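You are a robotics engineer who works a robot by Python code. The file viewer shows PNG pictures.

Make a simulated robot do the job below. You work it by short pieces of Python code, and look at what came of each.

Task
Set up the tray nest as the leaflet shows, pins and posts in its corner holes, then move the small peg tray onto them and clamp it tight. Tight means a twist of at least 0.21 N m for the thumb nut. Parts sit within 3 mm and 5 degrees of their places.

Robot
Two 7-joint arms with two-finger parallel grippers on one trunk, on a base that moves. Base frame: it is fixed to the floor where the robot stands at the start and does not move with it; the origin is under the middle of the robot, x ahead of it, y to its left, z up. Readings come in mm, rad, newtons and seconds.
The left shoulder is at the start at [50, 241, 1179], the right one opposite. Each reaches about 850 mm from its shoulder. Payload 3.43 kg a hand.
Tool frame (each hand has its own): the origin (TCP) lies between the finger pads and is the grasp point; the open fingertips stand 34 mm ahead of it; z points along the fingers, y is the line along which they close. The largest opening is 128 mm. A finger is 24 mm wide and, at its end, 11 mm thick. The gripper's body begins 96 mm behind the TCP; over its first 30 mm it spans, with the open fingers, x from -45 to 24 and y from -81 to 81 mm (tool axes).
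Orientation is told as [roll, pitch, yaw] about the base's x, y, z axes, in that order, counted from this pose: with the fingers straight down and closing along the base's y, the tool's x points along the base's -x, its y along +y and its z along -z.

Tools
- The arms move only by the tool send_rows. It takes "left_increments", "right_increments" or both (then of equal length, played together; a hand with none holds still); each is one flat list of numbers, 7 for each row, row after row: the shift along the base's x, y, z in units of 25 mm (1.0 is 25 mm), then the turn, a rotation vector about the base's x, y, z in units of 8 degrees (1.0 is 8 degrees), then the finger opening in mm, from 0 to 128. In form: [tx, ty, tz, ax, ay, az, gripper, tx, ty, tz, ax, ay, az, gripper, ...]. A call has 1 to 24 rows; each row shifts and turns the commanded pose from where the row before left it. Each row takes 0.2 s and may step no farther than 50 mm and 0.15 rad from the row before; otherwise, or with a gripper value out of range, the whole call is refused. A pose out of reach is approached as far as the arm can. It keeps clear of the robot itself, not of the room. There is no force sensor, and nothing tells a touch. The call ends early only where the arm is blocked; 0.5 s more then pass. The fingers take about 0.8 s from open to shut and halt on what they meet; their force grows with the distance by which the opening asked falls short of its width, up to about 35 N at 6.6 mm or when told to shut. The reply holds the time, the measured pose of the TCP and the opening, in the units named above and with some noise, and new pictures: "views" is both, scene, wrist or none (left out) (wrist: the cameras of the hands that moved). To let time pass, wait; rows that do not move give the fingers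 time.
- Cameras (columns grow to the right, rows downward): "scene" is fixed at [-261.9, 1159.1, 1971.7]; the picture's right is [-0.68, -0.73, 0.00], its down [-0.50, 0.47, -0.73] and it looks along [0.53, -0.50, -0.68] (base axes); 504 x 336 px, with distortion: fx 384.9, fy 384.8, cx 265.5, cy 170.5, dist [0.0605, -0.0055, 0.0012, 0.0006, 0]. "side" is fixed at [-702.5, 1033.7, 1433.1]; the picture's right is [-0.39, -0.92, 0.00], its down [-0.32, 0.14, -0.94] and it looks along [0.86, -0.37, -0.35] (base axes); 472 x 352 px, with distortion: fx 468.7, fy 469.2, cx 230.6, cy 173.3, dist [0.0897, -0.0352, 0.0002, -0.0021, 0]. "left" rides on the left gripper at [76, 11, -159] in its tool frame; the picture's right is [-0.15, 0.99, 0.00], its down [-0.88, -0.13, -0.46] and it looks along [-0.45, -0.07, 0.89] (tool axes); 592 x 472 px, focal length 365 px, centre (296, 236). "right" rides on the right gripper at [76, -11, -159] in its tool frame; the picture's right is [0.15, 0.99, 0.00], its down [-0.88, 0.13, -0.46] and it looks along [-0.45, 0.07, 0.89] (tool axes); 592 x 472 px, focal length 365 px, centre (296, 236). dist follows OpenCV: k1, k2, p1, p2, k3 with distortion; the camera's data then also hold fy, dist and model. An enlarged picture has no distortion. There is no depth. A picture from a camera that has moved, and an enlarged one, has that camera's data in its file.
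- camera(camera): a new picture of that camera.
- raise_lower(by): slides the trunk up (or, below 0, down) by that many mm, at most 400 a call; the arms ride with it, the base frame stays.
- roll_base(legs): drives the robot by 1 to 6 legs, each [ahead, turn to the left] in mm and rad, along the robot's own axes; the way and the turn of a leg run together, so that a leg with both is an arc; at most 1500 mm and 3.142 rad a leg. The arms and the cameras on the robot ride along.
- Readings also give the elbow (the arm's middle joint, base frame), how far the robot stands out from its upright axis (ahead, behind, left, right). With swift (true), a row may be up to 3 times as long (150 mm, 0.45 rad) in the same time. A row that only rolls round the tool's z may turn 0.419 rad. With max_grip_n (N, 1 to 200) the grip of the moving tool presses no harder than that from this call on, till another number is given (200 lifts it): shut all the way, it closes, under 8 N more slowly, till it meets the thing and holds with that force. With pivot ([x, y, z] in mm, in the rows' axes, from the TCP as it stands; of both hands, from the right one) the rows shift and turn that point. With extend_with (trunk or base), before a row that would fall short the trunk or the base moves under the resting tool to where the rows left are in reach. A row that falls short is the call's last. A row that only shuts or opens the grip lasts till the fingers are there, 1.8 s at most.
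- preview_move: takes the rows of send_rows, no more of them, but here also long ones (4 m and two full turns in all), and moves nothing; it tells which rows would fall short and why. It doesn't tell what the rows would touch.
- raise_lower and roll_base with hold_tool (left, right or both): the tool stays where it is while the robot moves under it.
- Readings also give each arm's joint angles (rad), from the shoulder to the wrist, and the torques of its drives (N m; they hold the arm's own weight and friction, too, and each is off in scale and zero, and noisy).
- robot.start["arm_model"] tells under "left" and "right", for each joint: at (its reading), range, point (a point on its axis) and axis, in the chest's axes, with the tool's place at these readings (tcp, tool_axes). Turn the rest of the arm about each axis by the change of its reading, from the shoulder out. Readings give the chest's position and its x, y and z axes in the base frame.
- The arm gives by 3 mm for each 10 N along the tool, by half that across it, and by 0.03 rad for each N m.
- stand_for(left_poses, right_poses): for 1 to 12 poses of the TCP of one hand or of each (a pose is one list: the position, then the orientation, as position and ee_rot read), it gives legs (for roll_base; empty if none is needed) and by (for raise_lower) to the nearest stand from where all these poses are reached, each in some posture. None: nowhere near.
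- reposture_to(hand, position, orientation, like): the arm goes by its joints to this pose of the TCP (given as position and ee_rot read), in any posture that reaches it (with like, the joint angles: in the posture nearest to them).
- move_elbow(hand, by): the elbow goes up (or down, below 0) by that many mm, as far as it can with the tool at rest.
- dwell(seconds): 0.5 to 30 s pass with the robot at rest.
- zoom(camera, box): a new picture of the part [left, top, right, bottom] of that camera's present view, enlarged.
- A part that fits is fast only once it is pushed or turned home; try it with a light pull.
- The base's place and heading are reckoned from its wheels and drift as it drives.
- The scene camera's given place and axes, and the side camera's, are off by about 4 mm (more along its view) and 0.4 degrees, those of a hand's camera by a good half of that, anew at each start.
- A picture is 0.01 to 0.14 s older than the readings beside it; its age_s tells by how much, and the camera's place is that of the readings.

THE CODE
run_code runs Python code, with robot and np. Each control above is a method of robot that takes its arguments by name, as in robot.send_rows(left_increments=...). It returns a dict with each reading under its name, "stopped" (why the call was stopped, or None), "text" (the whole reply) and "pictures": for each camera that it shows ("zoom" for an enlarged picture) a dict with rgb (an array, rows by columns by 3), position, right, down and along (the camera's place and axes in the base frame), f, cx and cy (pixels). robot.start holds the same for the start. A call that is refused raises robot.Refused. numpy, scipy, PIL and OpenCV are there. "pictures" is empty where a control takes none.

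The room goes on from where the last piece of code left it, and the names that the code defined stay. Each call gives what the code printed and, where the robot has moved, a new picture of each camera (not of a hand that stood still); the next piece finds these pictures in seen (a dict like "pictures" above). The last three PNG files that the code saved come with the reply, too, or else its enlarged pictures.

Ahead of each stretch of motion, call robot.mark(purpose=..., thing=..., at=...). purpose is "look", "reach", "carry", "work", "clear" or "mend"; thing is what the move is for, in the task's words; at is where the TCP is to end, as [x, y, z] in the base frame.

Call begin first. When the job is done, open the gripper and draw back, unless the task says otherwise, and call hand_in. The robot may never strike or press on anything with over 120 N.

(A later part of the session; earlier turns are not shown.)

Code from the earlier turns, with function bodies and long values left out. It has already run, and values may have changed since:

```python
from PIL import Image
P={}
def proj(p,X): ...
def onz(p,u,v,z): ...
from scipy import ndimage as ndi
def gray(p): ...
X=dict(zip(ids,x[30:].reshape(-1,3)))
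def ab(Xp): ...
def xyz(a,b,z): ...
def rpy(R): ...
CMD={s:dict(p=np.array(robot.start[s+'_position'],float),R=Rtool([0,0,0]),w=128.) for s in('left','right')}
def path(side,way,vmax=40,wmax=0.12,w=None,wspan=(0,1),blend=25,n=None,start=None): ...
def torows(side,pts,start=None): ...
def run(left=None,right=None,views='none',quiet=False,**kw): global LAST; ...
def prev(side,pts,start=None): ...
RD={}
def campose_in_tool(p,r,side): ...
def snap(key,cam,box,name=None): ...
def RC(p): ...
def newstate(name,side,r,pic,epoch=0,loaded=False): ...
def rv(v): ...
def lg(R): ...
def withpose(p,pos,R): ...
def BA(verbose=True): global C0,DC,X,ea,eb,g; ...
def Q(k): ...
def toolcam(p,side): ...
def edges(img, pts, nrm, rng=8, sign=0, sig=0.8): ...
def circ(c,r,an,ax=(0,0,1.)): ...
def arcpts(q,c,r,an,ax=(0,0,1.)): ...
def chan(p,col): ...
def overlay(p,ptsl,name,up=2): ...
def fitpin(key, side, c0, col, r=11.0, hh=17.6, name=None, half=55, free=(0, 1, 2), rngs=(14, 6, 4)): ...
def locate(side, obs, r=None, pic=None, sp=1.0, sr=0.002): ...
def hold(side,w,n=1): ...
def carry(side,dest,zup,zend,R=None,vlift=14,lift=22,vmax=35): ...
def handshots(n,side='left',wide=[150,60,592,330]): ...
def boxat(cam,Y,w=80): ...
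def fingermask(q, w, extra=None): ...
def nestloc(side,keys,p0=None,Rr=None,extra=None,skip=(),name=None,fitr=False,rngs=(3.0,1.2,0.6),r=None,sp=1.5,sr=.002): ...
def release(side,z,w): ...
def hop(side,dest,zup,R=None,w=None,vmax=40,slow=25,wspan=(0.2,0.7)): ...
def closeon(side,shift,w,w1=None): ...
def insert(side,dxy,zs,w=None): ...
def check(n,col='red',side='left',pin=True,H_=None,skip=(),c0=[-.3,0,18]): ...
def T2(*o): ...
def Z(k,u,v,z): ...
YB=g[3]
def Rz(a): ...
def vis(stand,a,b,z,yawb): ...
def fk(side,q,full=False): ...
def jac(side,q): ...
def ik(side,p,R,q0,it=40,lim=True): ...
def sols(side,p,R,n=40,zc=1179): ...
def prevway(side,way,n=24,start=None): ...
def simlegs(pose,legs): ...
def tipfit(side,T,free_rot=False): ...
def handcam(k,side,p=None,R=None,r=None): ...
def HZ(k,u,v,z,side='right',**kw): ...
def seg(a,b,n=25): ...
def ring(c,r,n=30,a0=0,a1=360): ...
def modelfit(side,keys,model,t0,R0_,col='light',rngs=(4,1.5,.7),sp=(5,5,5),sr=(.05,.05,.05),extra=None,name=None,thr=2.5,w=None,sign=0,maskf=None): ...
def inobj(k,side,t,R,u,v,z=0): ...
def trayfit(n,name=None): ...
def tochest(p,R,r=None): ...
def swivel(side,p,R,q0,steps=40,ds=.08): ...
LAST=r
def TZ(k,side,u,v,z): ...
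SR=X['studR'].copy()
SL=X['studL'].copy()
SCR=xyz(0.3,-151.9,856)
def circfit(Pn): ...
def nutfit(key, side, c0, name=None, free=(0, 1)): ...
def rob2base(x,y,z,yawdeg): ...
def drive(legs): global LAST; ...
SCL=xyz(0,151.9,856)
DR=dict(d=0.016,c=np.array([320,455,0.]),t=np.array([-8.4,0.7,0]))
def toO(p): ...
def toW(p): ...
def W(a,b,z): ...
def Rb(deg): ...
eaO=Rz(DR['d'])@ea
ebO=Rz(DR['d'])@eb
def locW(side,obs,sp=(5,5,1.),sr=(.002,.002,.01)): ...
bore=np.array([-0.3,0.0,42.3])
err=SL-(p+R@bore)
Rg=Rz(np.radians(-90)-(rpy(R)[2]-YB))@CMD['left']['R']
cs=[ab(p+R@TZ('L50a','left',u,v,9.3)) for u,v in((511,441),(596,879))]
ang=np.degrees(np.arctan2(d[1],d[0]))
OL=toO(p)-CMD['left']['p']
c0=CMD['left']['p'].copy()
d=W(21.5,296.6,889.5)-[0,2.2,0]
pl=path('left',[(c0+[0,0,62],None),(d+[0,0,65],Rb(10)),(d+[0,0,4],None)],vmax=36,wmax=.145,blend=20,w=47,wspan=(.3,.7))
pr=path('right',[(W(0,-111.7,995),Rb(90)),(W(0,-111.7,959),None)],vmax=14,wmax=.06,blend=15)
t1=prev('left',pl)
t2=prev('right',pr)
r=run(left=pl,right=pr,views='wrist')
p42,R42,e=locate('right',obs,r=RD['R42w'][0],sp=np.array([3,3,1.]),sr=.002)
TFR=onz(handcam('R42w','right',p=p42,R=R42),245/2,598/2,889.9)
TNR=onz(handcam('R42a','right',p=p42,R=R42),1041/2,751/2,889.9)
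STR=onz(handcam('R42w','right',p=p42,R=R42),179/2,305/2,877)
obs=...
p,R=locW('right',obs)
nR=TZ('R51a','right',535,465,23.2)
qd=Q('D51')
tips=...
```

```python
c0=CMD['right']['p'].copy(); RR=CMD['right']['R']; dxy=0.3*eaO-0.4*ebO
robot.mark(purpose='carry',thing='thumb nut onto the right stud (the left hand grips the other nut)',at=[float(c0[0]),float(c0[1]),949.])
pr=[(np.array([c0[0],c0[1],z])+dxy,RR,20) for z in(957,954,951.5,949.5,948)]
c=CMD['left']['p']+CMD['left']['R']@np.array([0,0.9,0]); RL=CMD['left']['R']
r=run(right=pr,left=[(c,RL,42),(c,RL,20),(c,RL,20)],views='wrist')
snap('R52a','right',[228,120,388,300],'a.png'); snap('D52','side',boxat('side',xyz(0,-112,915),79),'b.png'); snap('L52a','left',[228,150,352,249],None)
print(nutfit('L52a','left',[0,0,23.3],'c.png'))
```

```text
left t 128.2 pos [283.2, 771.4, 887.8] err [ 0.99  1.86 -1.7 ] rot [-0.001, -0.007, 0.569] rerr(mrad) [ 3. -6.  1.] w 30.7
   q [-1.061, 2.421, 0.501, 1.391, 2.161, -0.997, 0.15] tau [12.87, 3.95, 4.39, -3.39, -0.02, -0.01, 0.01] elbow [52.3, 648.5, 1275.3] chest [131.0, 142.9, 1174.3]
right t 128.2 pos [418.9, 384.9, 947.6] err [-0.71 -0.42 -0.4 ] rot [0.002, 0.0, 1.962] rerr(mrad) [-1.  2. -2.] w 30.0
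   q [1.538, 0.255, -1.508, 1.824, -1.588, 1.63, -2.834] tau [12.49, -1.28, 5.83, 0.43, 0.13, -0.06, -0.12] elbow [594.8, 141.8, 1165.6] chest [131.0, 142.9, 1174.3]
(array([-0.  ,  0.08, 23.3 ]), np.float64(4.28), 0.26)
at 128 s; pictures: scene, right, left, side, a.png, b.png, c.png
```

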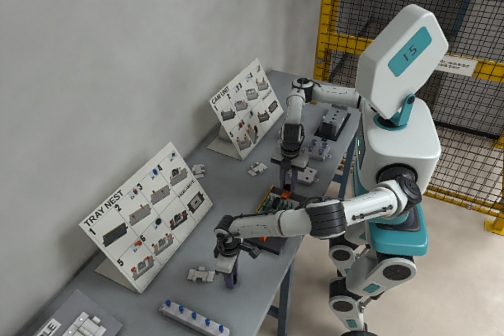

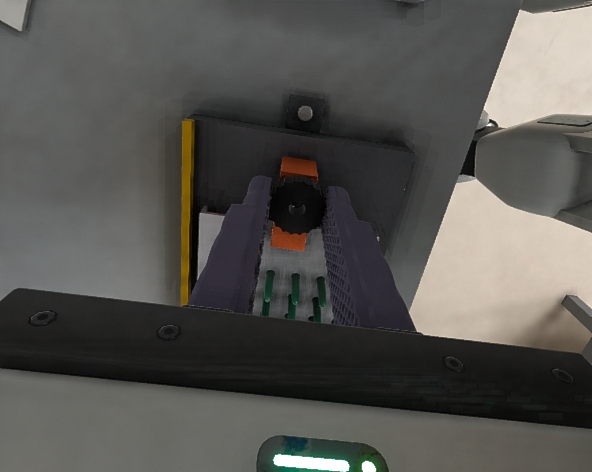

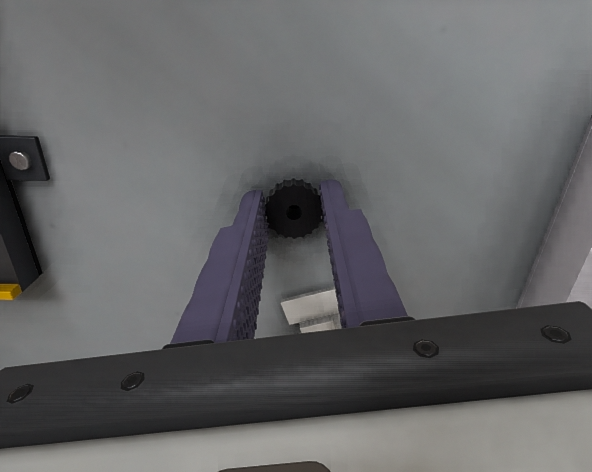

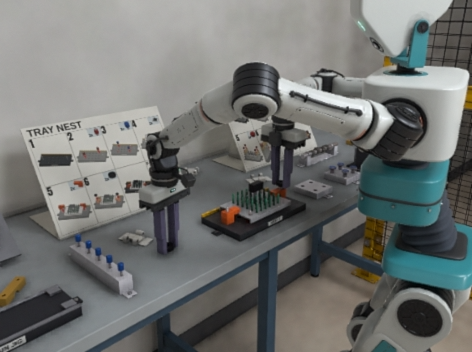

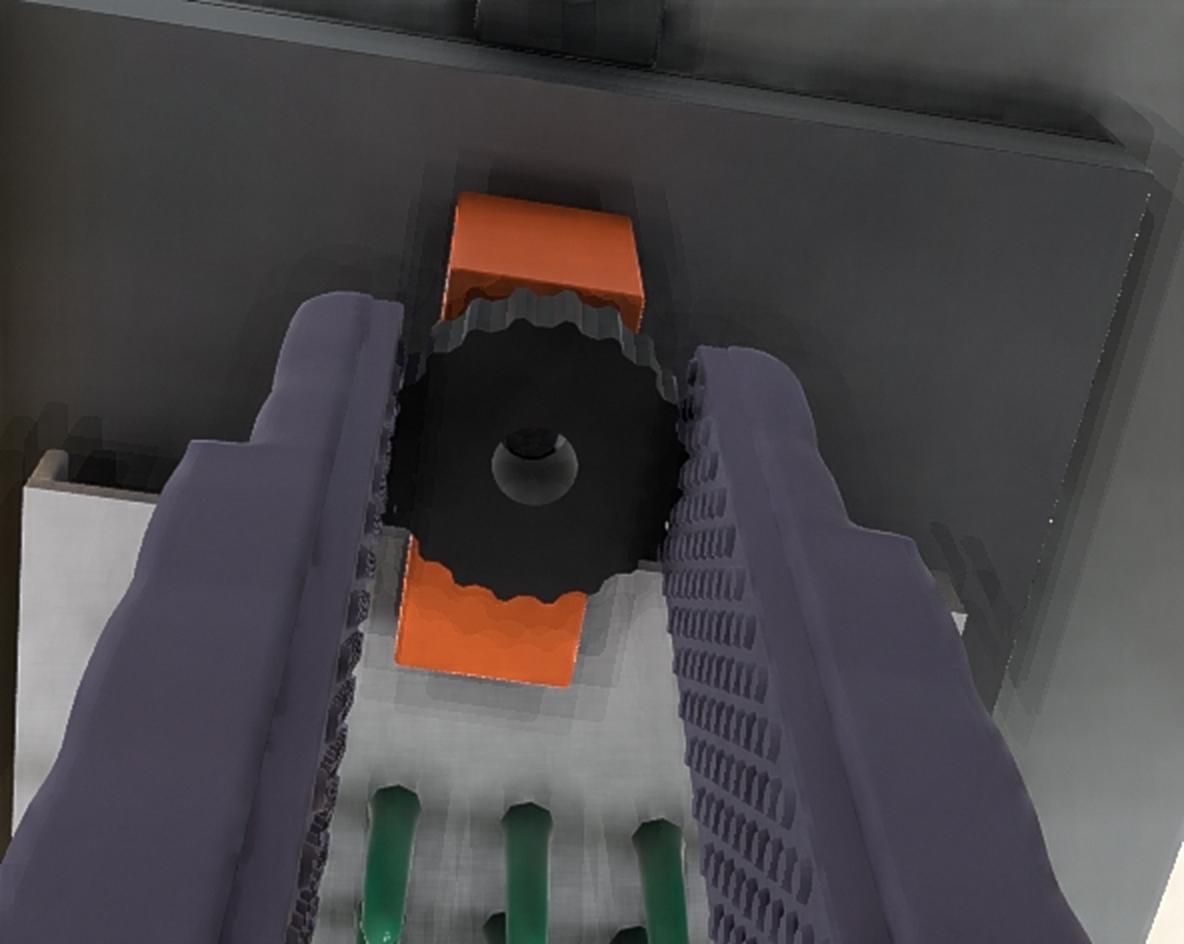

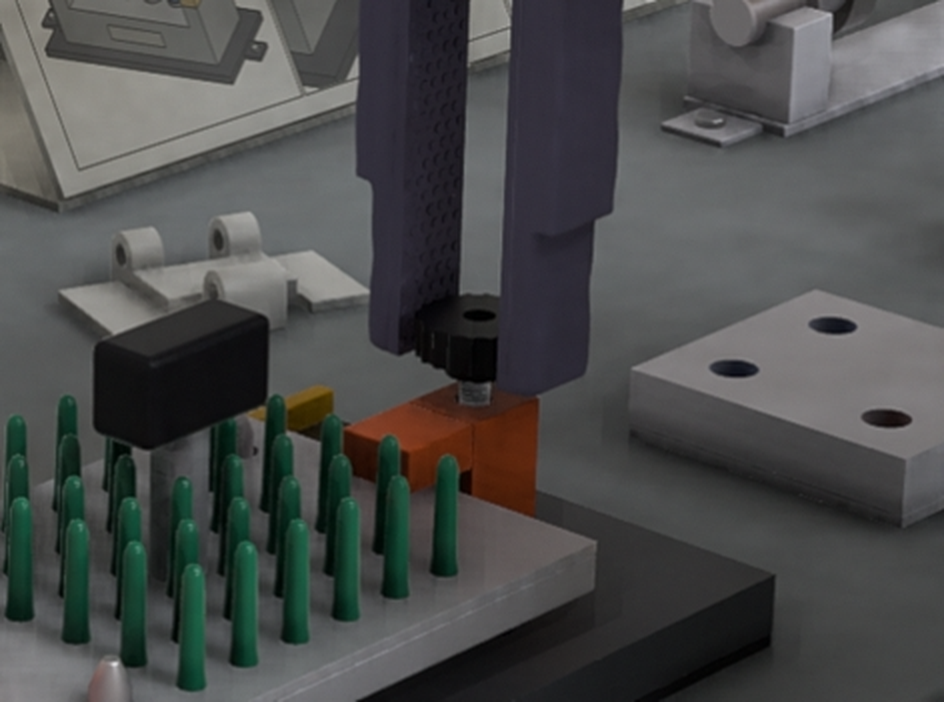

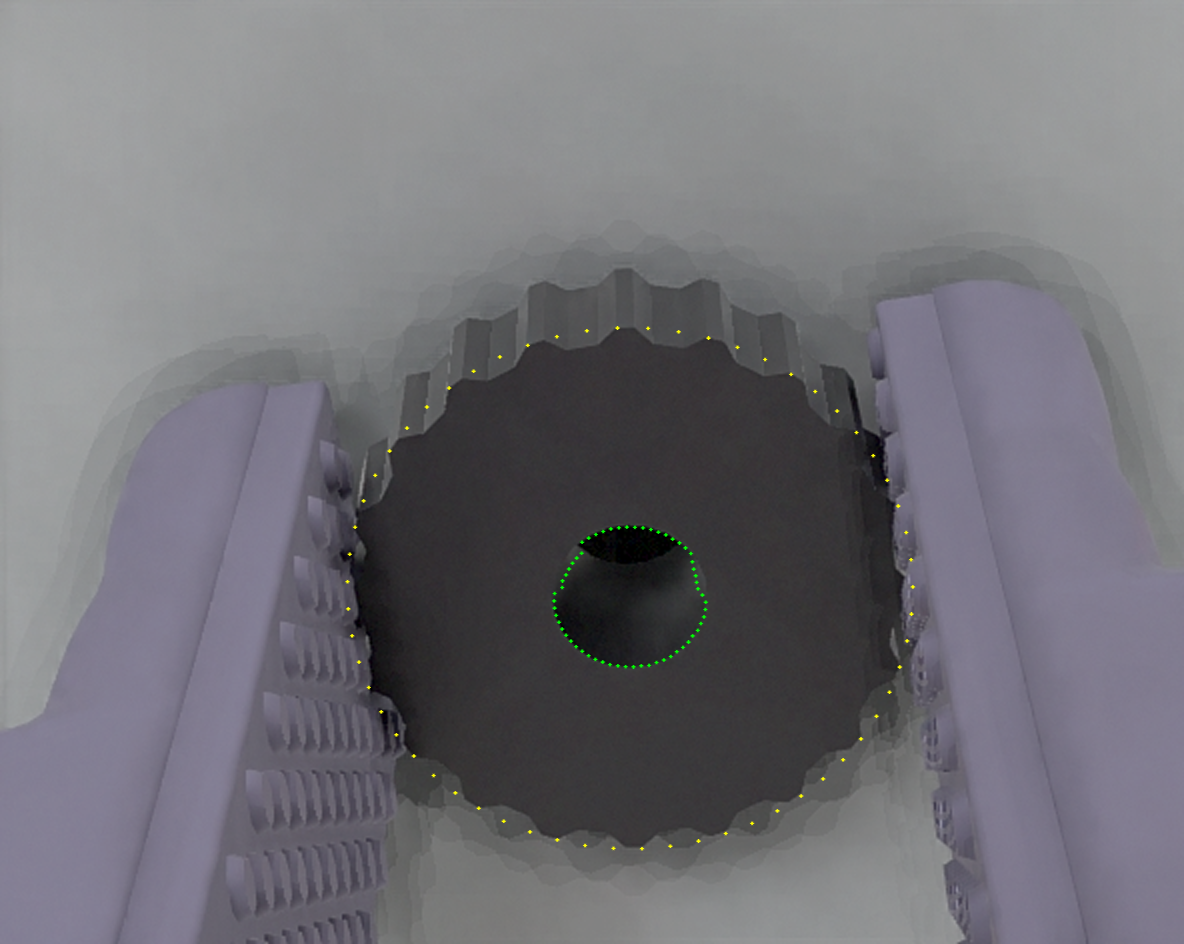

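```python
c0=CMD['right']['p'].copy()
robot.mark(purpose='carry',thing='thumb nuts onto the studs',at=[float(v) for v in W(0,111.9,957)])
pr=[(np.array([c0[0],c0[1],z]),RR,20) for z in(947,945.8,944.8)]
cl=CMD['left']['p'].copy(); d=W(0,111.9,960)-[0,2.0,0]
pl=path('left',[(cl+[0,0,50],None),(W(5,170,990),Rb(100)),(d+[0,0,25],Rb(125)),(d,None)],vmax=34,wmax=.145,blend=20)
t1=prev('left',pl); print(len(pl),t1); assert 'short' not in t1
r=run(left=pl,right=pr,views='wrist')
snap('R53a','right',[228,120,388,300],'a.png'); snap('L53a','left',[204,120,364,300],'b.png'); snap('L53w','left',[100,40,520,330],'c.png')
snap('D53','side',boxat('side',xyz(0,112,915),79),None); snap('D53r','side',boxat('side',xyz(0,-112,915),79),None);
```

```text
18 every row is in reach
left t 132.2 pos [334.7, 592.3, 957.4] err [ 1.14  2.17 -2.6 ] rot [0.003, 0.0, 2.574] rerr(mrad) [-3.  2. -1.] w 30.7
   q [-0.906, 2.517, 0.749, 1.855, 2.025, -1.098, 2.765] tau [11.35, 2.11, 5.43, -3.0, 0.11, -0.06, -0.04] elbow [68.4, 628.3, 1321.7] chest [131.0, 142.8, 1174.9]
right t 132.2 pos [420.2, 385.9, 945.9] err [0.59 0.58 1.1 ] rot [-0.002, 0.001, 1.962] rerr(mrad) [-0. -2. -2.] w 29.5
   q [1.534, 0.253, -1.513, 1.822, -1.595, 1.627, -2.834] tau [12.86, -1.15, 5.48, 1.03, 0.17, -0.27, -0.06] elbow [594.8, 141.8, 1165.6] chest [131.0, 142.8, 1174.9]
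at 132 s; pictures: scene, left, side, a.png, b.png, c.png
```

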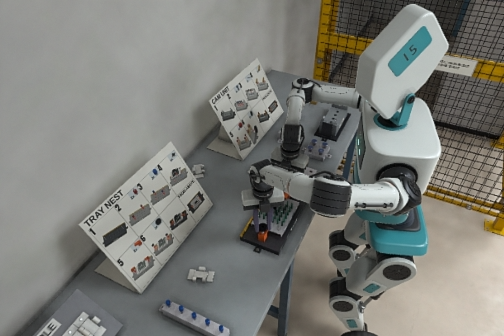

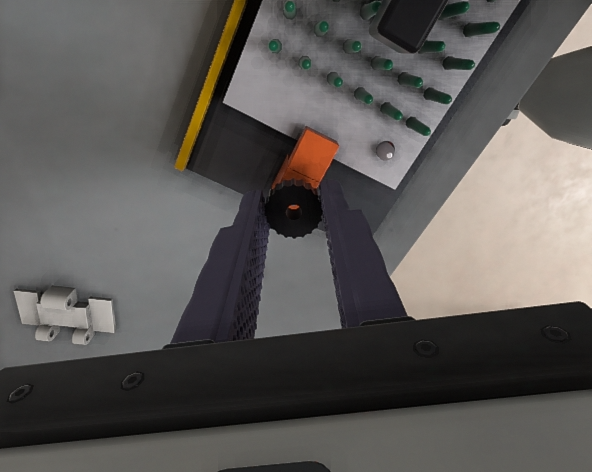

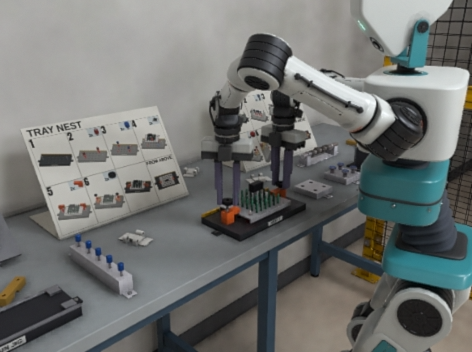

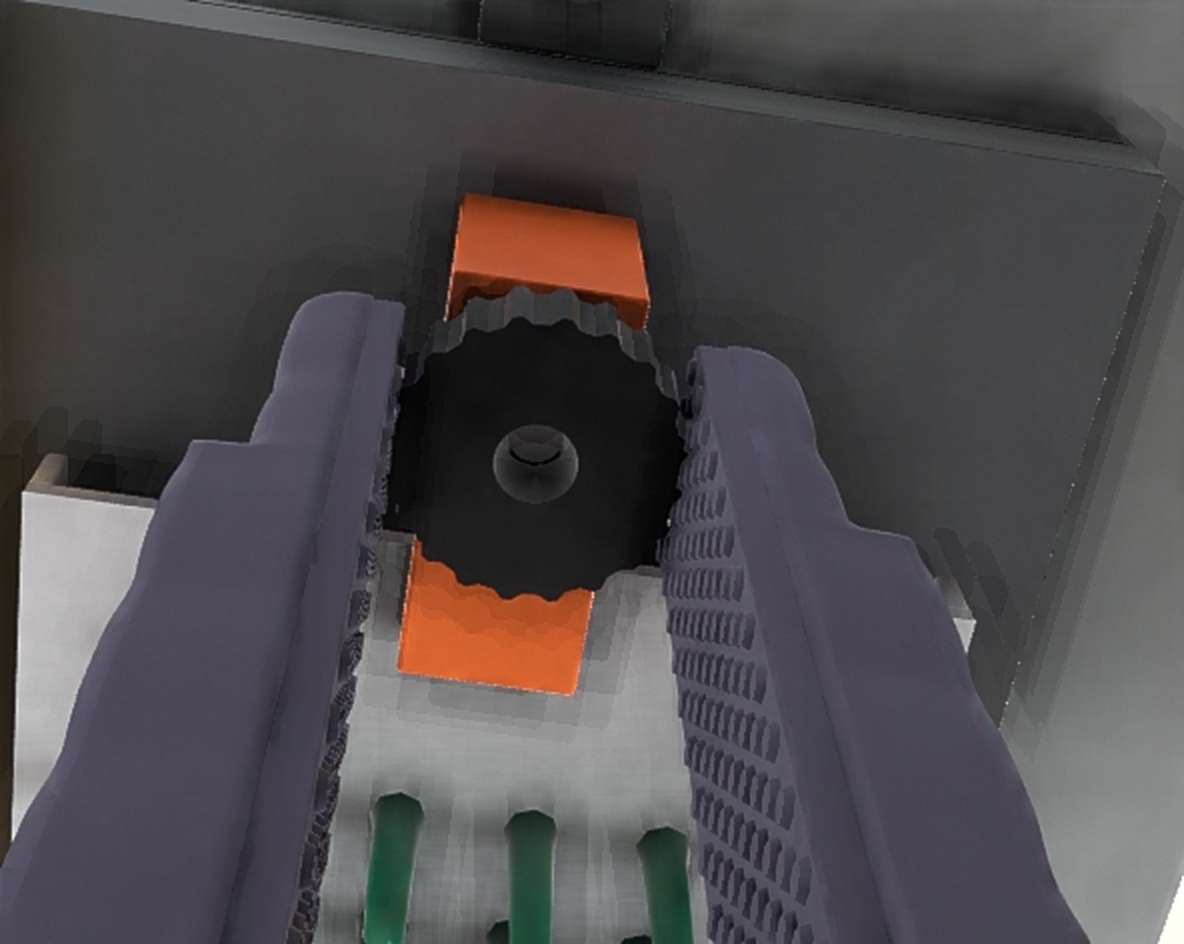

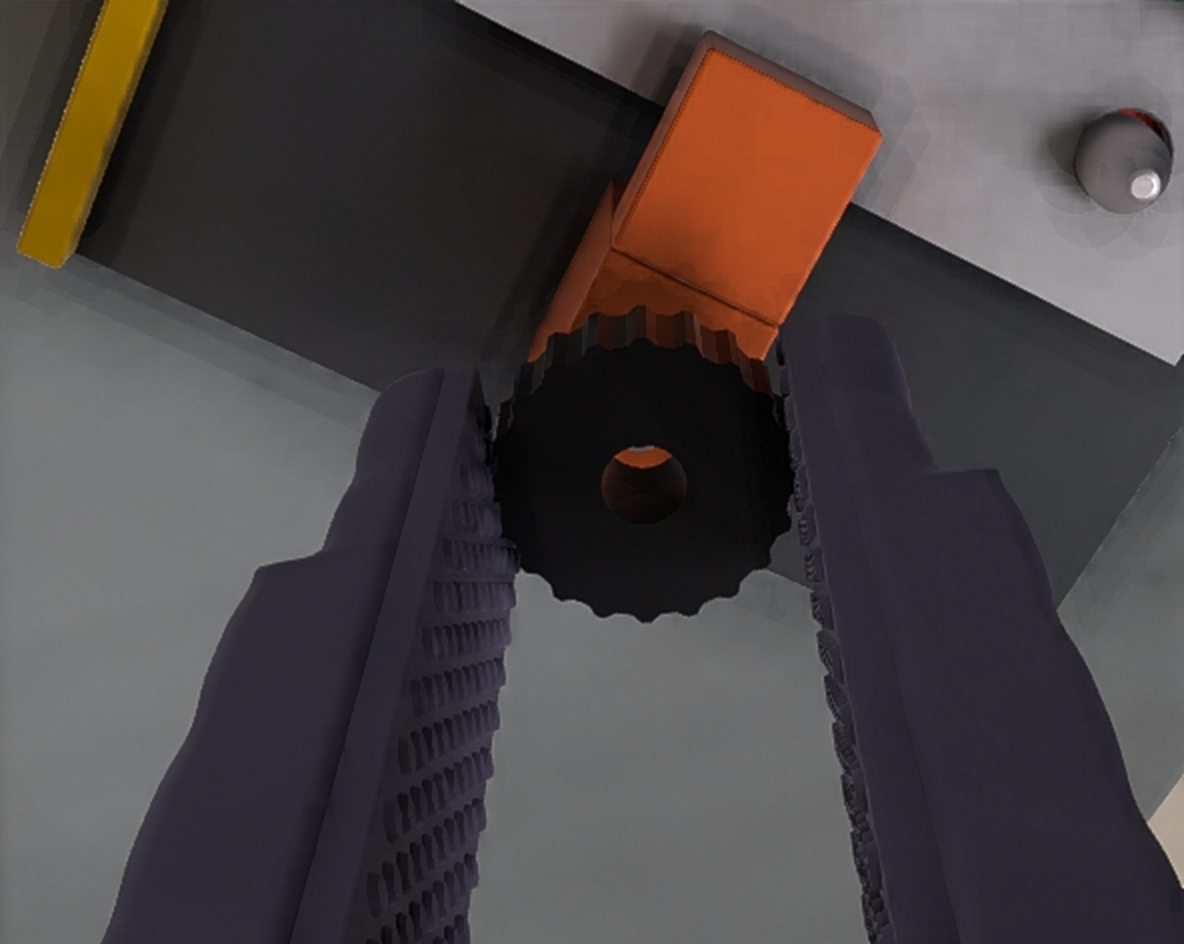

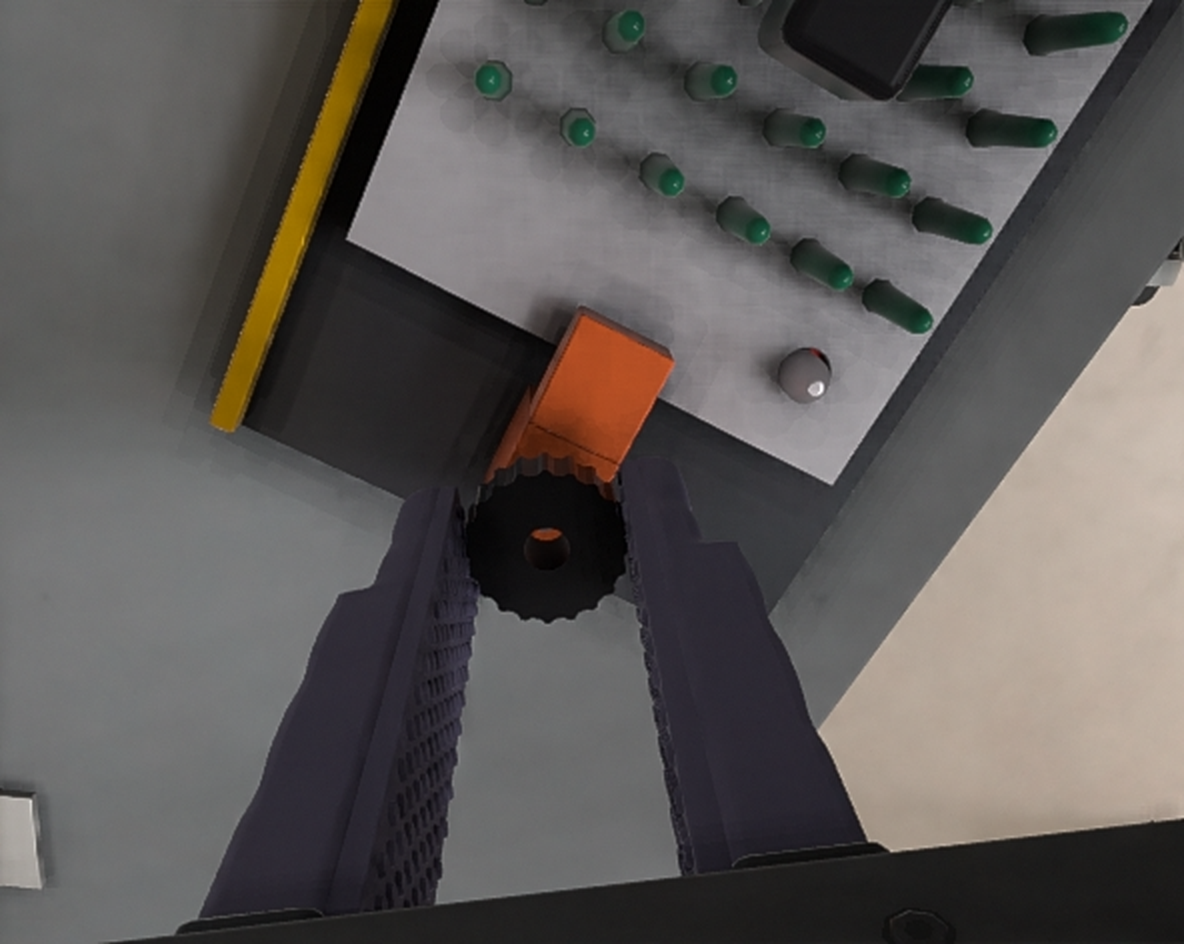

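```python
def locWr(side,obs,r,sp=(5,5,1.),sr=(.002,.002,.01)):
    r=dict(r); r[side+'_position']=toW(np.array(r[side+'_position'])); e=list(r[side+'_ee_rot']); e[2]-=DR['d']; r[side+'_ee_rot']=e
    return locate(side,obs,r=r,sp=np.array(sp),sr=np.array(sr))
obs=[('L50w',X['cNL'],161/2,407/2),('L50w',X['bNL'],188/2,381/2),('L50a',SL,651/2,598/2),('L50w',SCL,521/2,274/2),('L50w',xyz(74.6,139.6,851),884/2,277/2),('L50w',xyz(75.2,139.7,877),930/2,302/2)]
p50,R50,e=locWr('left',obs,RD['L50w'][0])
c50=lambda k,u,v,z: onz(handcam(k,'left',p=p50,R=R50),u/2,v/2,z)
TNL=c50('L50a',149,797,889.9); TFL=c50('L50w',869,610,889.9); print(ab(TNL),ab(TFL))
obs=[('L53w',TFL,346/2,239/2),('L53a',TNL,1177/2,366/2),('L53a',xyz(75.2,139.7,877),17/2,251/2)]
p,R=locW('left',obs)
print('pin',HZ('L53a',1146,186,902.4,'left',p=p,R=R),'clamp',[HZ('L53a',u,v,903,'left',p=p,R=R) for u,v in((711,46),(882,134),(612,247),(779,326))])
nL=TZ('L53a','left',644,484.5,23.3); print(nL,'nut bottom',ab(p+R@(nL+[0,0,14.3])),ab(SL))
qd=Q('D53'); overlay(P['D53'],[proj(qd,circ(p+R@(nL+[0,0,10]),16,np.linspace(0,6.28,40))),proj(qd,circ(p+R@nL,4.3,np.linspace(0,6.28,10))),proj(qd,circ(SL-[0,0,1],4,np.linspace(0,6.28,10)))],'a.png')
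pL,RL_=p,R
for k,c1,c2,c3,c4,c5 in(('R52a',(1153,171),(23,487),(967,615),(396,663),(570,687)),('R53a',(1163,175),(21,492),(975,621),(399,671),(575,695))):
    obs=[(k,X['cNR'],c1[0]/2,c1[1]/2),(k,TFR,c2[0]/2,c2[1]/2),(k,TNR,c3[0]/2,c3[1]/2),(k,xyz(11.4,-74.6,903),c4[0]/2,c4[1]/2),(k,xyz(-10.3,-74.5,903),c5[0]/2,c5[1]/2)]
    p,R,e=locWr('right',obs,RD[k][0],sp=(5,5,3)); print(k,ab(p),e)
im=Image.fromarray(P['D53r']['rgb'].astype(np.uint8)); im.resize((944,702),Image.LANCZOS).save('b.png')
```

```text
[-60.4  83.4 889.9] [ 60.   83.8 889.9]
tool [  0.3 110.6 958.1] yaw 125.22 tilt [ 2.19 -0.  ] res 0.32 vs cmd [ 0.76  0.95 -1.87]
pin [-40.   64.8 902.4] clamp [array([ 10.9,  73.2, 903. ]), array([-10.4,  73.1, 903. ]), array([ 10.6,  98. , 903. ]), array([-10.8,  97.7, 903. ])]
[ 0.19  0.05 23.3 ] nut bottom [  0.3 110.4 920.5] [  0.  111.9 914.2]
R52a [  -0.4 -111.8  947.5] 0.6044781474191585
R53a [  -0.2 -111.4  945. ] 0.5070966109625819
at 132 s; pictures: a.png, b.png
```

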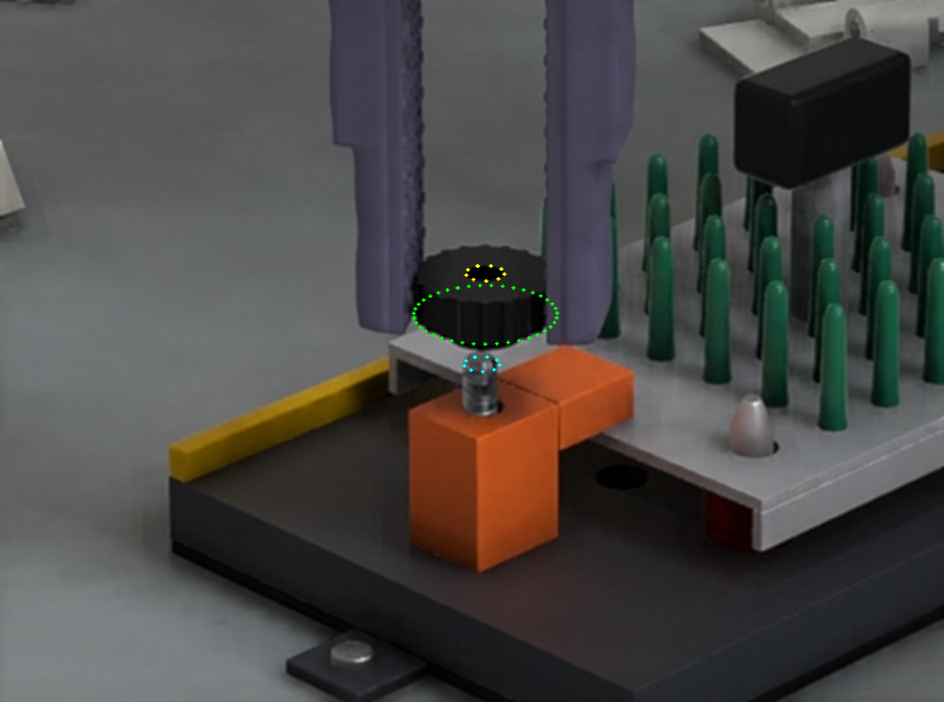

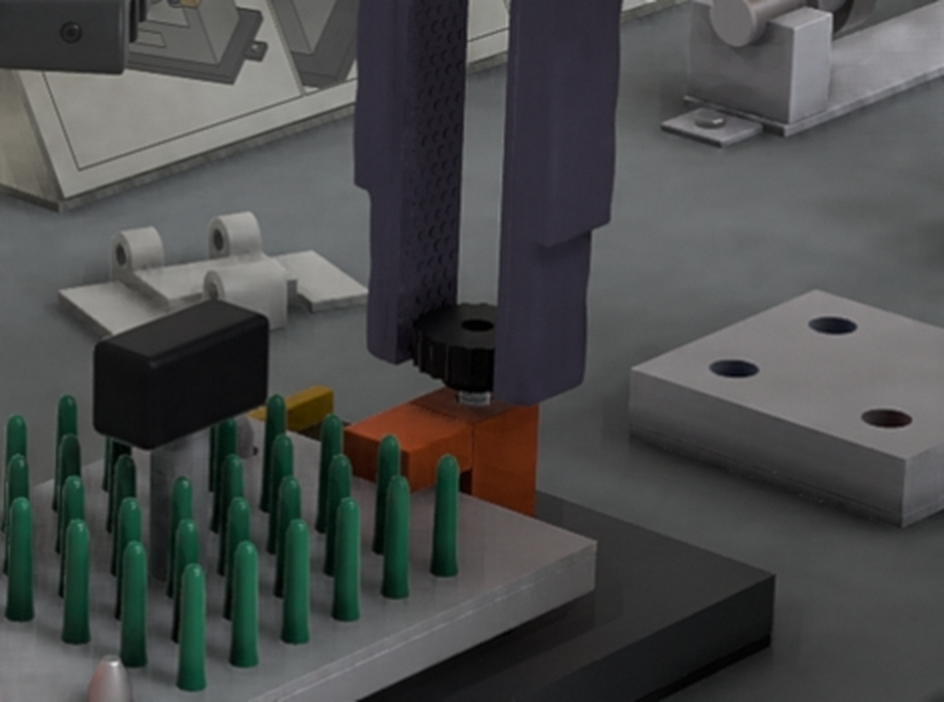

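```python
def spin(side,ang,dz=0,w=None,rate=0.40,n=None,dxy=np.zeros(3),start=None):
    c=start or CMD[side]; n=n or int(np.ceil(abs(ang)/rate+0.9))
    sp=np.ones(n); 
    if n>2: sp[0]=sp[-1]=0.55
    u=np.cumsum(sp)/sp.sum(); w=c['w'] if w is None else w
    return [(c['p']+np.array([0,0,dz*f])+dxy*min(1,f*4),Rz(ang*f)@c['R'],w) for f in u]
cl=CMD['left']['p'].copy(); RL=CMD['left']['R']; dxy=-0.2*eaO+1.1*ebO
robot.mark(purpose='work',thing='screw the right thumb nut down (the left hand sets the other nut on its stud)',at=[float(v) for v in CMD['right']['p']-[0,0,1.5]])
pl=[(np.array([cl[0],cl[1],z])+dxy,RL,20) for z in(958.5,956,953.5,951.5,949.5,948,947,946.3)]
pr=spin('right',-2.8,-1.5); print(len(pr))
r=run(left=pl,right=pr,swift=True,views='wrist')
snap('D54','side',boxat('side',xyz(0,112,915),79),'a.png'); snap('D54r','side',boxat('side',xyz(0,-112,915),79),'b.png'); snap('R54w','right',[140,40,480,300],'c.png');
```

```text
8
left t 134.3 pos [334.0, 594.0, 945.1] err [ 1.05  2.93 -1.2 ] rot [0.005, 0.001, 2.572] rerr(mrad) [-5.  2. -3.] w 30.7
   q [-0.932, 2.519, 0.733, 1.855, 2.005, -1.066, 2.768] tau [10.77, 1.3, 3.62, -2.38, -0.45, -0.43, 0.0] elbow [69.9, 629.1, 1319.7] chest [131.8, 142.8, 1177.1]
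right t 134.3 pos [420.1, 384.8, 944.5] err [ 0.49 -0.52  1.2 ] rot [0.004, -0.002, -0.847] rerr(mrad) [  1.  -4. -11.] w 29.6
   q [1.51, 0.255, -1.497, 1.826, -1.616, 1.641, -0.026] tau [11.69, -0.64, 5.38, 0.45, 0.25, 0.01, -0.04] elbow [596.2, 141.4, 1160.3] chest [131.8, 142.8, 1177.1]
at 134 s; pictures: scene, right, left, side, a.png, b.png, c.png
```

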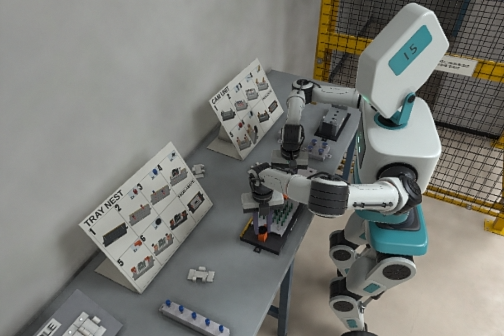

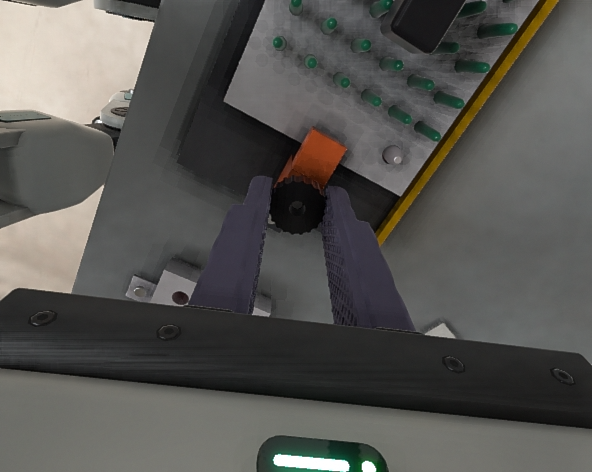

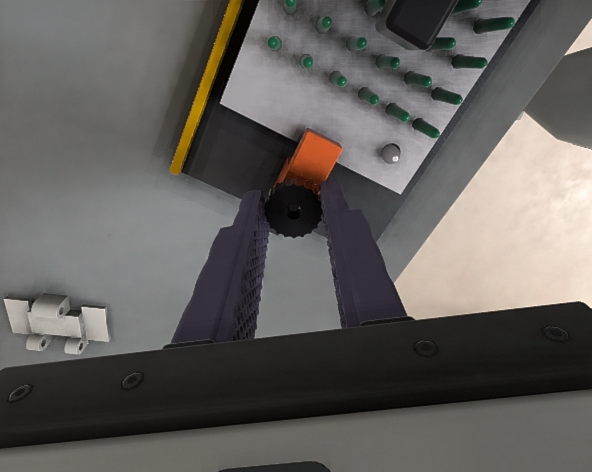

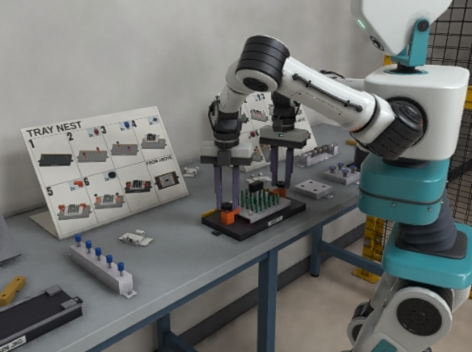

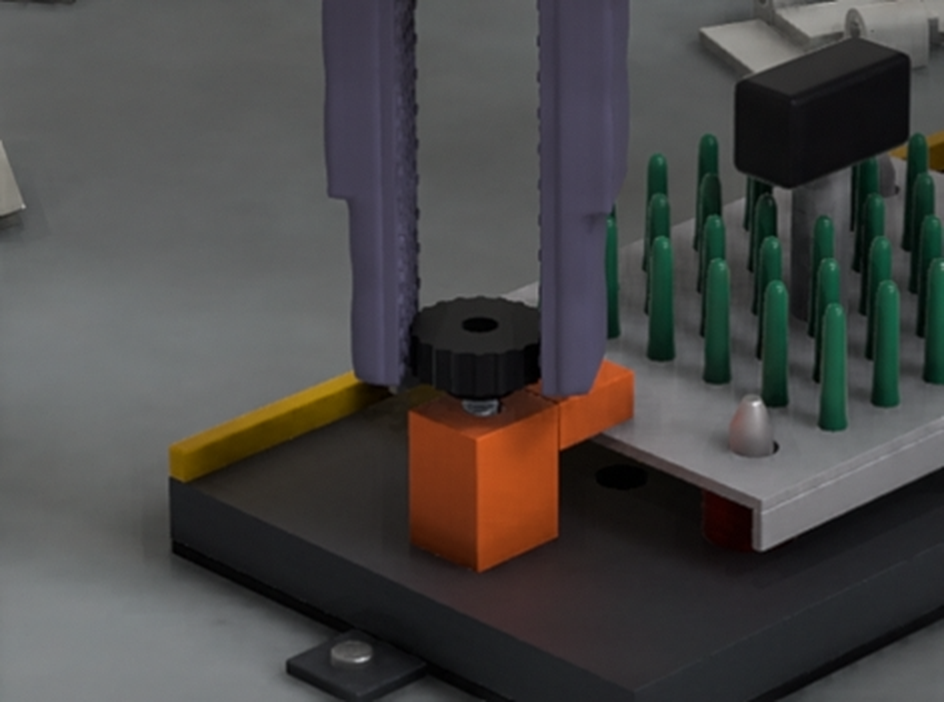

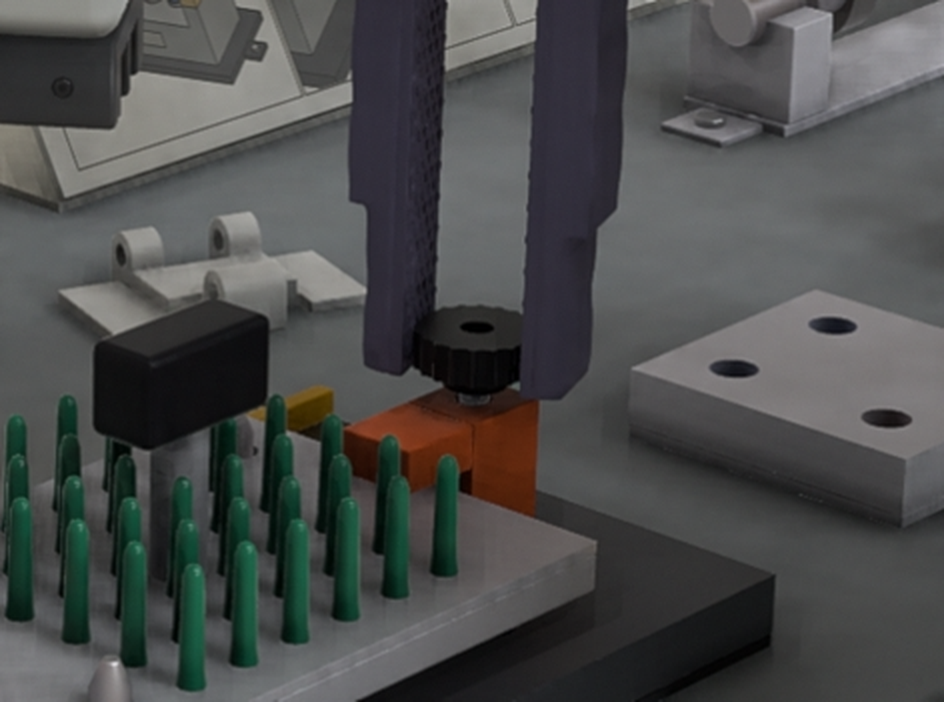

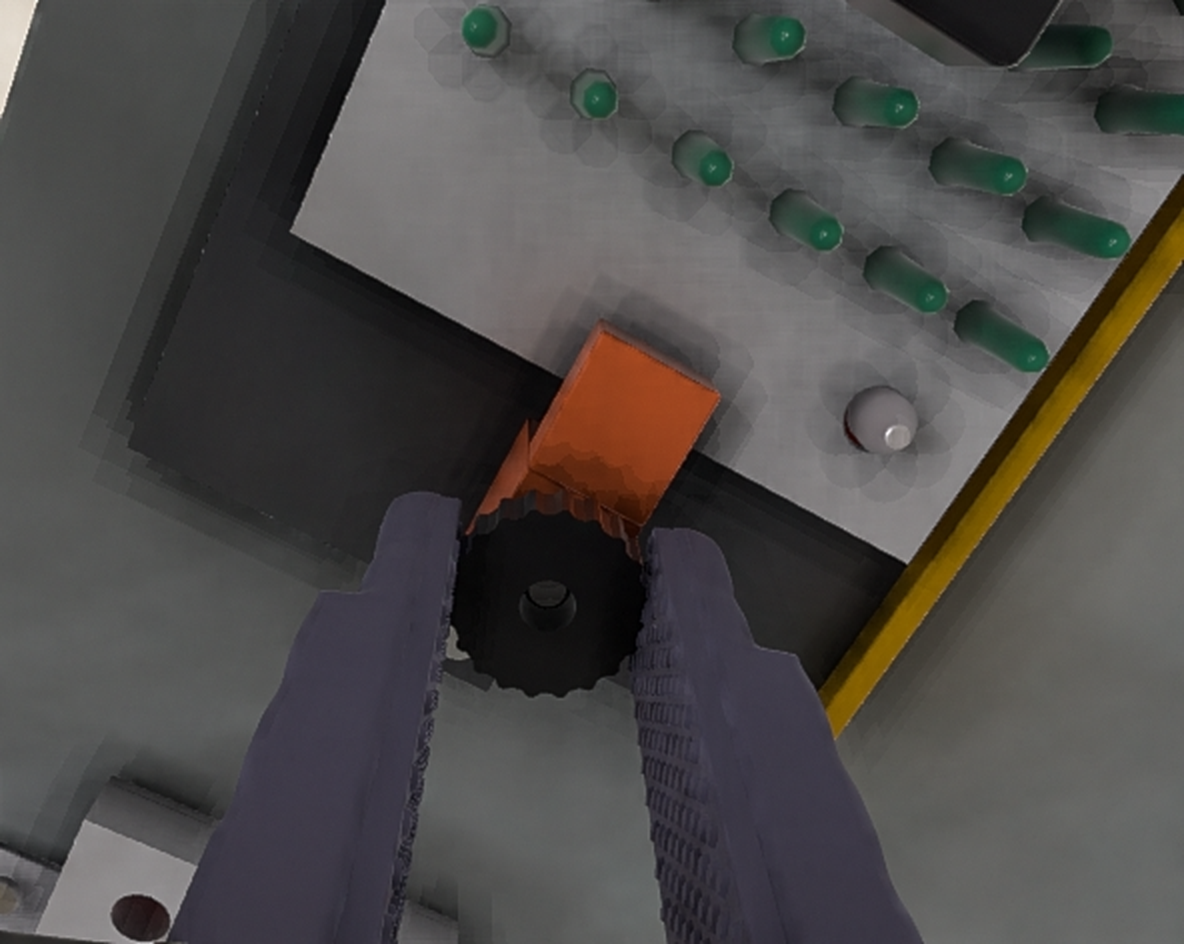

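```python
BOX={'left':boxat('side',xyz(0,112,915),79),'right':boxat('side',xyz(0,-112,915),79)}; STUD={'left':SL,'right':SR}
def borez(key,side,z0):
    q=Q(key); img=ndi.gaussian_filter(gray(q),0.5); best=[]
    an=np.linspace(0,2*np.pi,24,endpoint=False); S=STUD[side]; rgt=q['right']*[1,1,0]
    for dz in np.arange(-3,3.01,.05):
        for dx in np.arange(-1.2,1.21,.2):
            c=np.r_[S[:2],z0+dz]+rgt*dx
            a=np.r_[proj(q,circ(c,2.8,an)),proj(q,circ(c,1.2,an))]; b=proj(q,circ(c,6.2,an))
            best.append((ndi.map_coordinates(img,[b[:,1]-.5,b[:,0]-.5],order=1).mean()-ndi.map_coordinates(img,[a[:,1]-.5,a[:,0]-.5],order=1).mean(),z0+dz,dx))
    s,z,dx=max(best); return round(z,2),round(dx,1),round(s,1)
print('right',borez('D52','right',924.5),borez('D53r','right',922),borez('D54r','right',921.3),'left',borez('D54','left',922))
HIST=[]
def gauge(side,z0,name=None):
    k='D%s%d'%(side[0],len(HIST)); snap(k,'side',BOX[side],name); z=borez(k,side,z0); HIST.append((side,LAST['t'],z)); return z
def prev2(L,R_):
    n=max(len(L),len(R_)); L=L+[L[-1]]*(n-len(L)); R_=R_+[R_[-1]]*(n-len(R_))
    return robot.preview_move(left_increments=torows('left',L),right_increments=torows('right',R_))['text']
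pr=spin('right',-2.8,-0.1); pl=hold('left',20,2)+spin('left',-5.55,-1.6)
t_=prev2(pl,pr); print(t_); assert 'short' not in t_
robot.mark(purpose='work',thing='screw both thumb nuts down',at=[float(v) for v in CMD['left']['p']-[0,0,1.5]])
r=run(left=pl,right=pr,swift=True)
TURN={'left':5.55,'right':5.6}
print('left',gauge('left',921,'a.png'),'right',gauge('right',920.7,'b.png'))
```

```text
right (np.float64(925.7), np.float64(1.2), np.float64(36.1)) (np.float64(923.0), np.float64(0.8), np.float64(34.9)) (np.float64(922.5), np.float64(0.2), np.float64(40.8)) left (np.float64(922.8), np.float64(-0.2), np.float64(35.1))
every row is in reach
left t 138.2 pos [333.1, 593.3, 945.2] err [0.15 2.23 0.5 ] rot [0.006, -0.004, -2.978] rerr(mrad) [-7.  3. -3.] w 30.3
   q [-1.072, 2.417, 0.944, 1.855, 1.873, -1.218, -2.723] tau [9.32, 1.02, 3.81, -2.14, -0.3, -0.47, -0.11] elbow [58.8, 649.4, 1279.7] chest [131.4, 142.2, 1173.5]
right t 138.2 pos [417.6, 385.5, 943.5] err [-2.01  0.18  0.3 ] rot [0.0, -0.001, 2.643] rerr(mrad) [ 0.  1. -4.] w 29.2
   q [1.491, 0.251, -1.47, 1.82, -1.625, 1.669, 2.765] tau [11.88, -0.73, 4.59, 0.7, 0.38, 0.31, -0.1] elbow [593.8, 142.7, 1151.3] chest [131.4, 142.2, 1173.5]
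left (np.float64(921.65), np.float64(-0.6), np.float64(31.8)) right (np.float64(921.95), np.float64(0.2), np.float64(42.4))
at 138 s; pictures: scene, right, left, side, a.png, b.png
```

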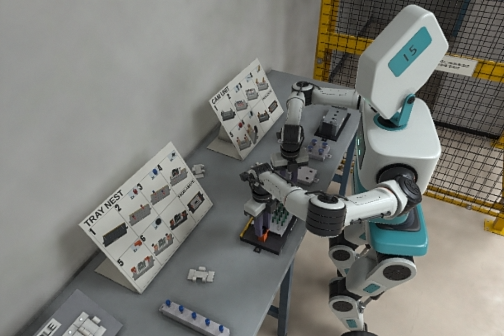

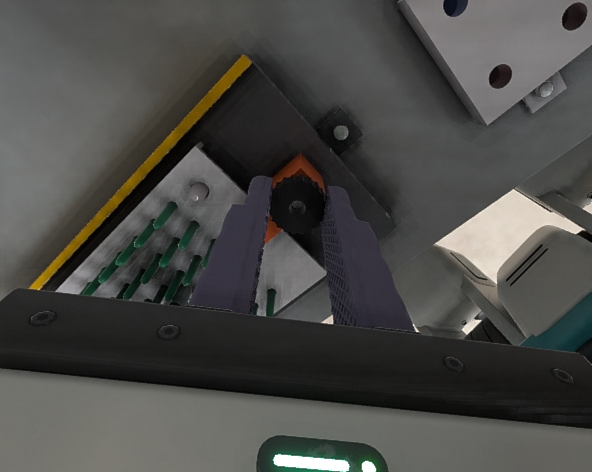

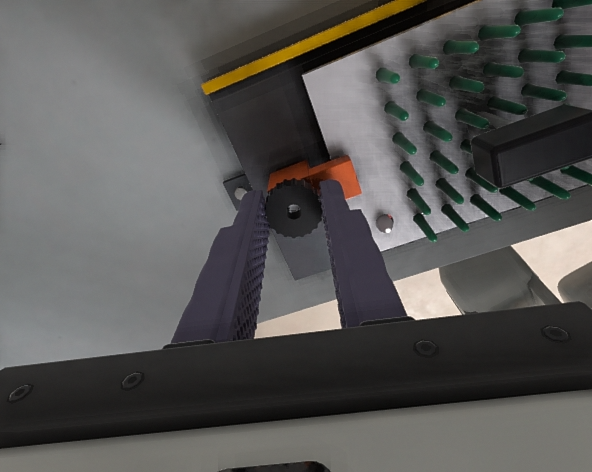

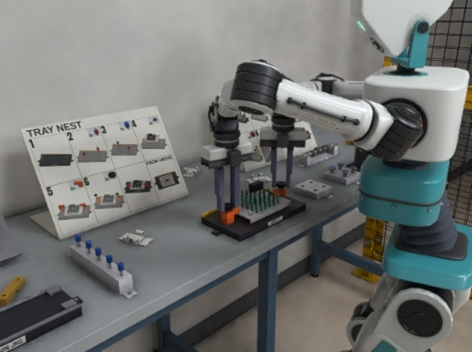

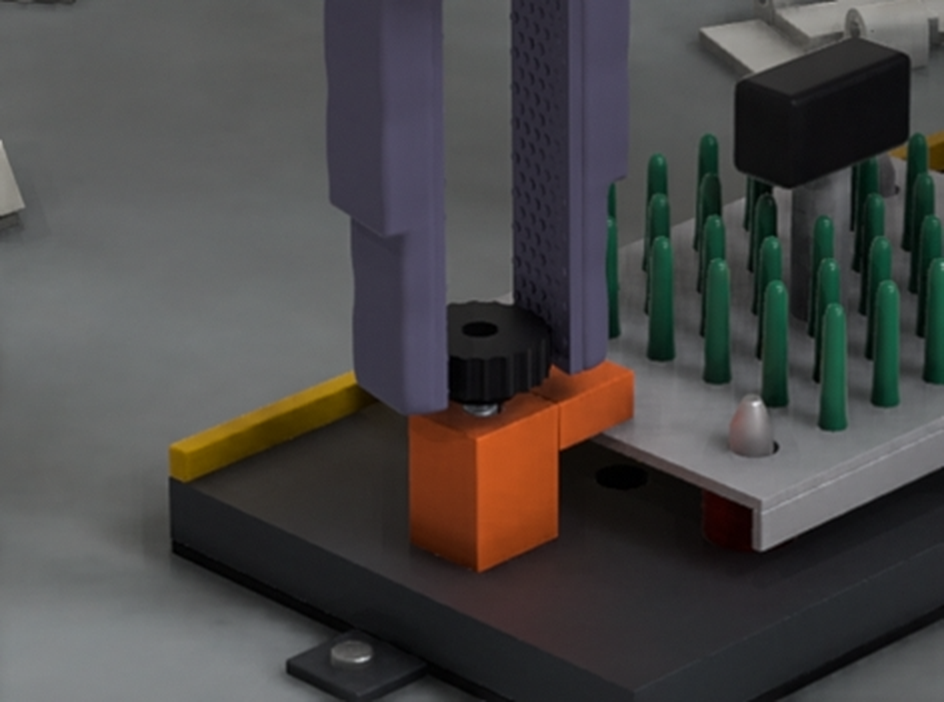

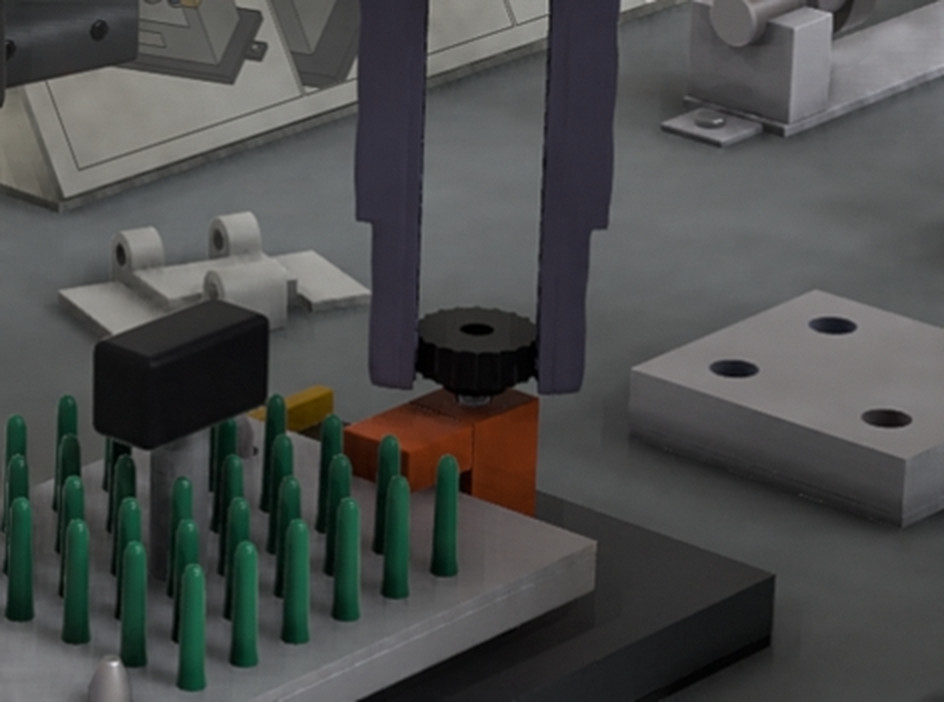

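```python
def windback(sides,dz,ang=5.55,w=42):
    d={}
    for s in sides:
        c=CMD[s]; st=dict(p=c['p'],R=c['R'],w=w); a=ang[s] if isinstance(ang,dict) else ang
        d[s]=[(c['p'],c['R'],w)]+spin(s,a,dz[s],w=w,start=st,rate=.415)
    return d
def nutoff(side,name=None):
    k=side[0].upper()+'n%d'%len(P); snap(k,side,[228,150,352,249] if side=='left' else [238,145,362,244],None); return nutfit(k,side,[0,0,23.3],name)
d=windback(['left','right'],dict(left=1.4,right=1.2)); t_=prev2(d['left'],d['right']); print(t_); assert 'short' not in t_
r=run(**d,swift=True)
print('left',gauge('left',921.5),nutoff('left','a.png'),'right',gauge('right',921.5),nutoff('right','b.png'))
def zside(k,u,v,a,b):
    q=Q(k); zs=np.arange(895,910,.02); return zs[np.argmin([abs(proj(q,xyz(a,b,z))[1]*2-v) for z in zs])].round(2)
print('clamp tops by side cam',zside('D51',539,397,-10.4,-125),zside('D51',389,439,-10.4,-74.6),zside('D53',479,437,-11.2,124),zside('D53',409,410,10.7,124),zside('D53',633,372,-11,73.7))
```

```text
every row is in reach
left t 142.5 pos [333.8, 593.5, 943.3] err [ 0.85  2.43 -2.8 ] rot [0.005, -0.009, 2.578] rerr(mrad) [ 1. 10.  3.] w 42.4
   q [-0.911, 2.543, 0.702, 1.854, 2.028, -1.047, 2.765] tau [12.05, 2.19, 5.21, -3.13, -0.05, -0.05, -0.07] elbow [76.8, 625.8, 1323.7] chest [131.9, 142.2, 1175.0]
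right t 142.5 pos [419.2, 386.8, 944.5] err [-0.41  1.48  0.1 ] rot [0.002, 0.003, 1.912] rerr(mrad) [-3.  1. -2.] w 42.1
   q [1.539, 0.253, -1.52, 1.817, -1.585, 1.621, -2.787] tau [13.04, -0.72, 5.73, 0.24, -0.03, -0.03, -0.07] elbow [596.0, 142.2, 1166.4] chest [131.9, 142.2, 1175.0]
left (np.float64(921.65), np.float64(-0.6), np.float64(36.4)) (array([ 0.77,  0.27, 23.3 ]), np.float64(4.0), 0.88) right (np.float64(921.95), np.float64(0.4), np.float64(39.2)) (array([ 1.16,  0.11, 23.3 ]), np.float64(4.17), 1.69)
clamp tops by side cam 902.92 906.36 903.1 902.44 902.48
at 142 s; pictures: scene, right, left, side, a.png, b.png
```

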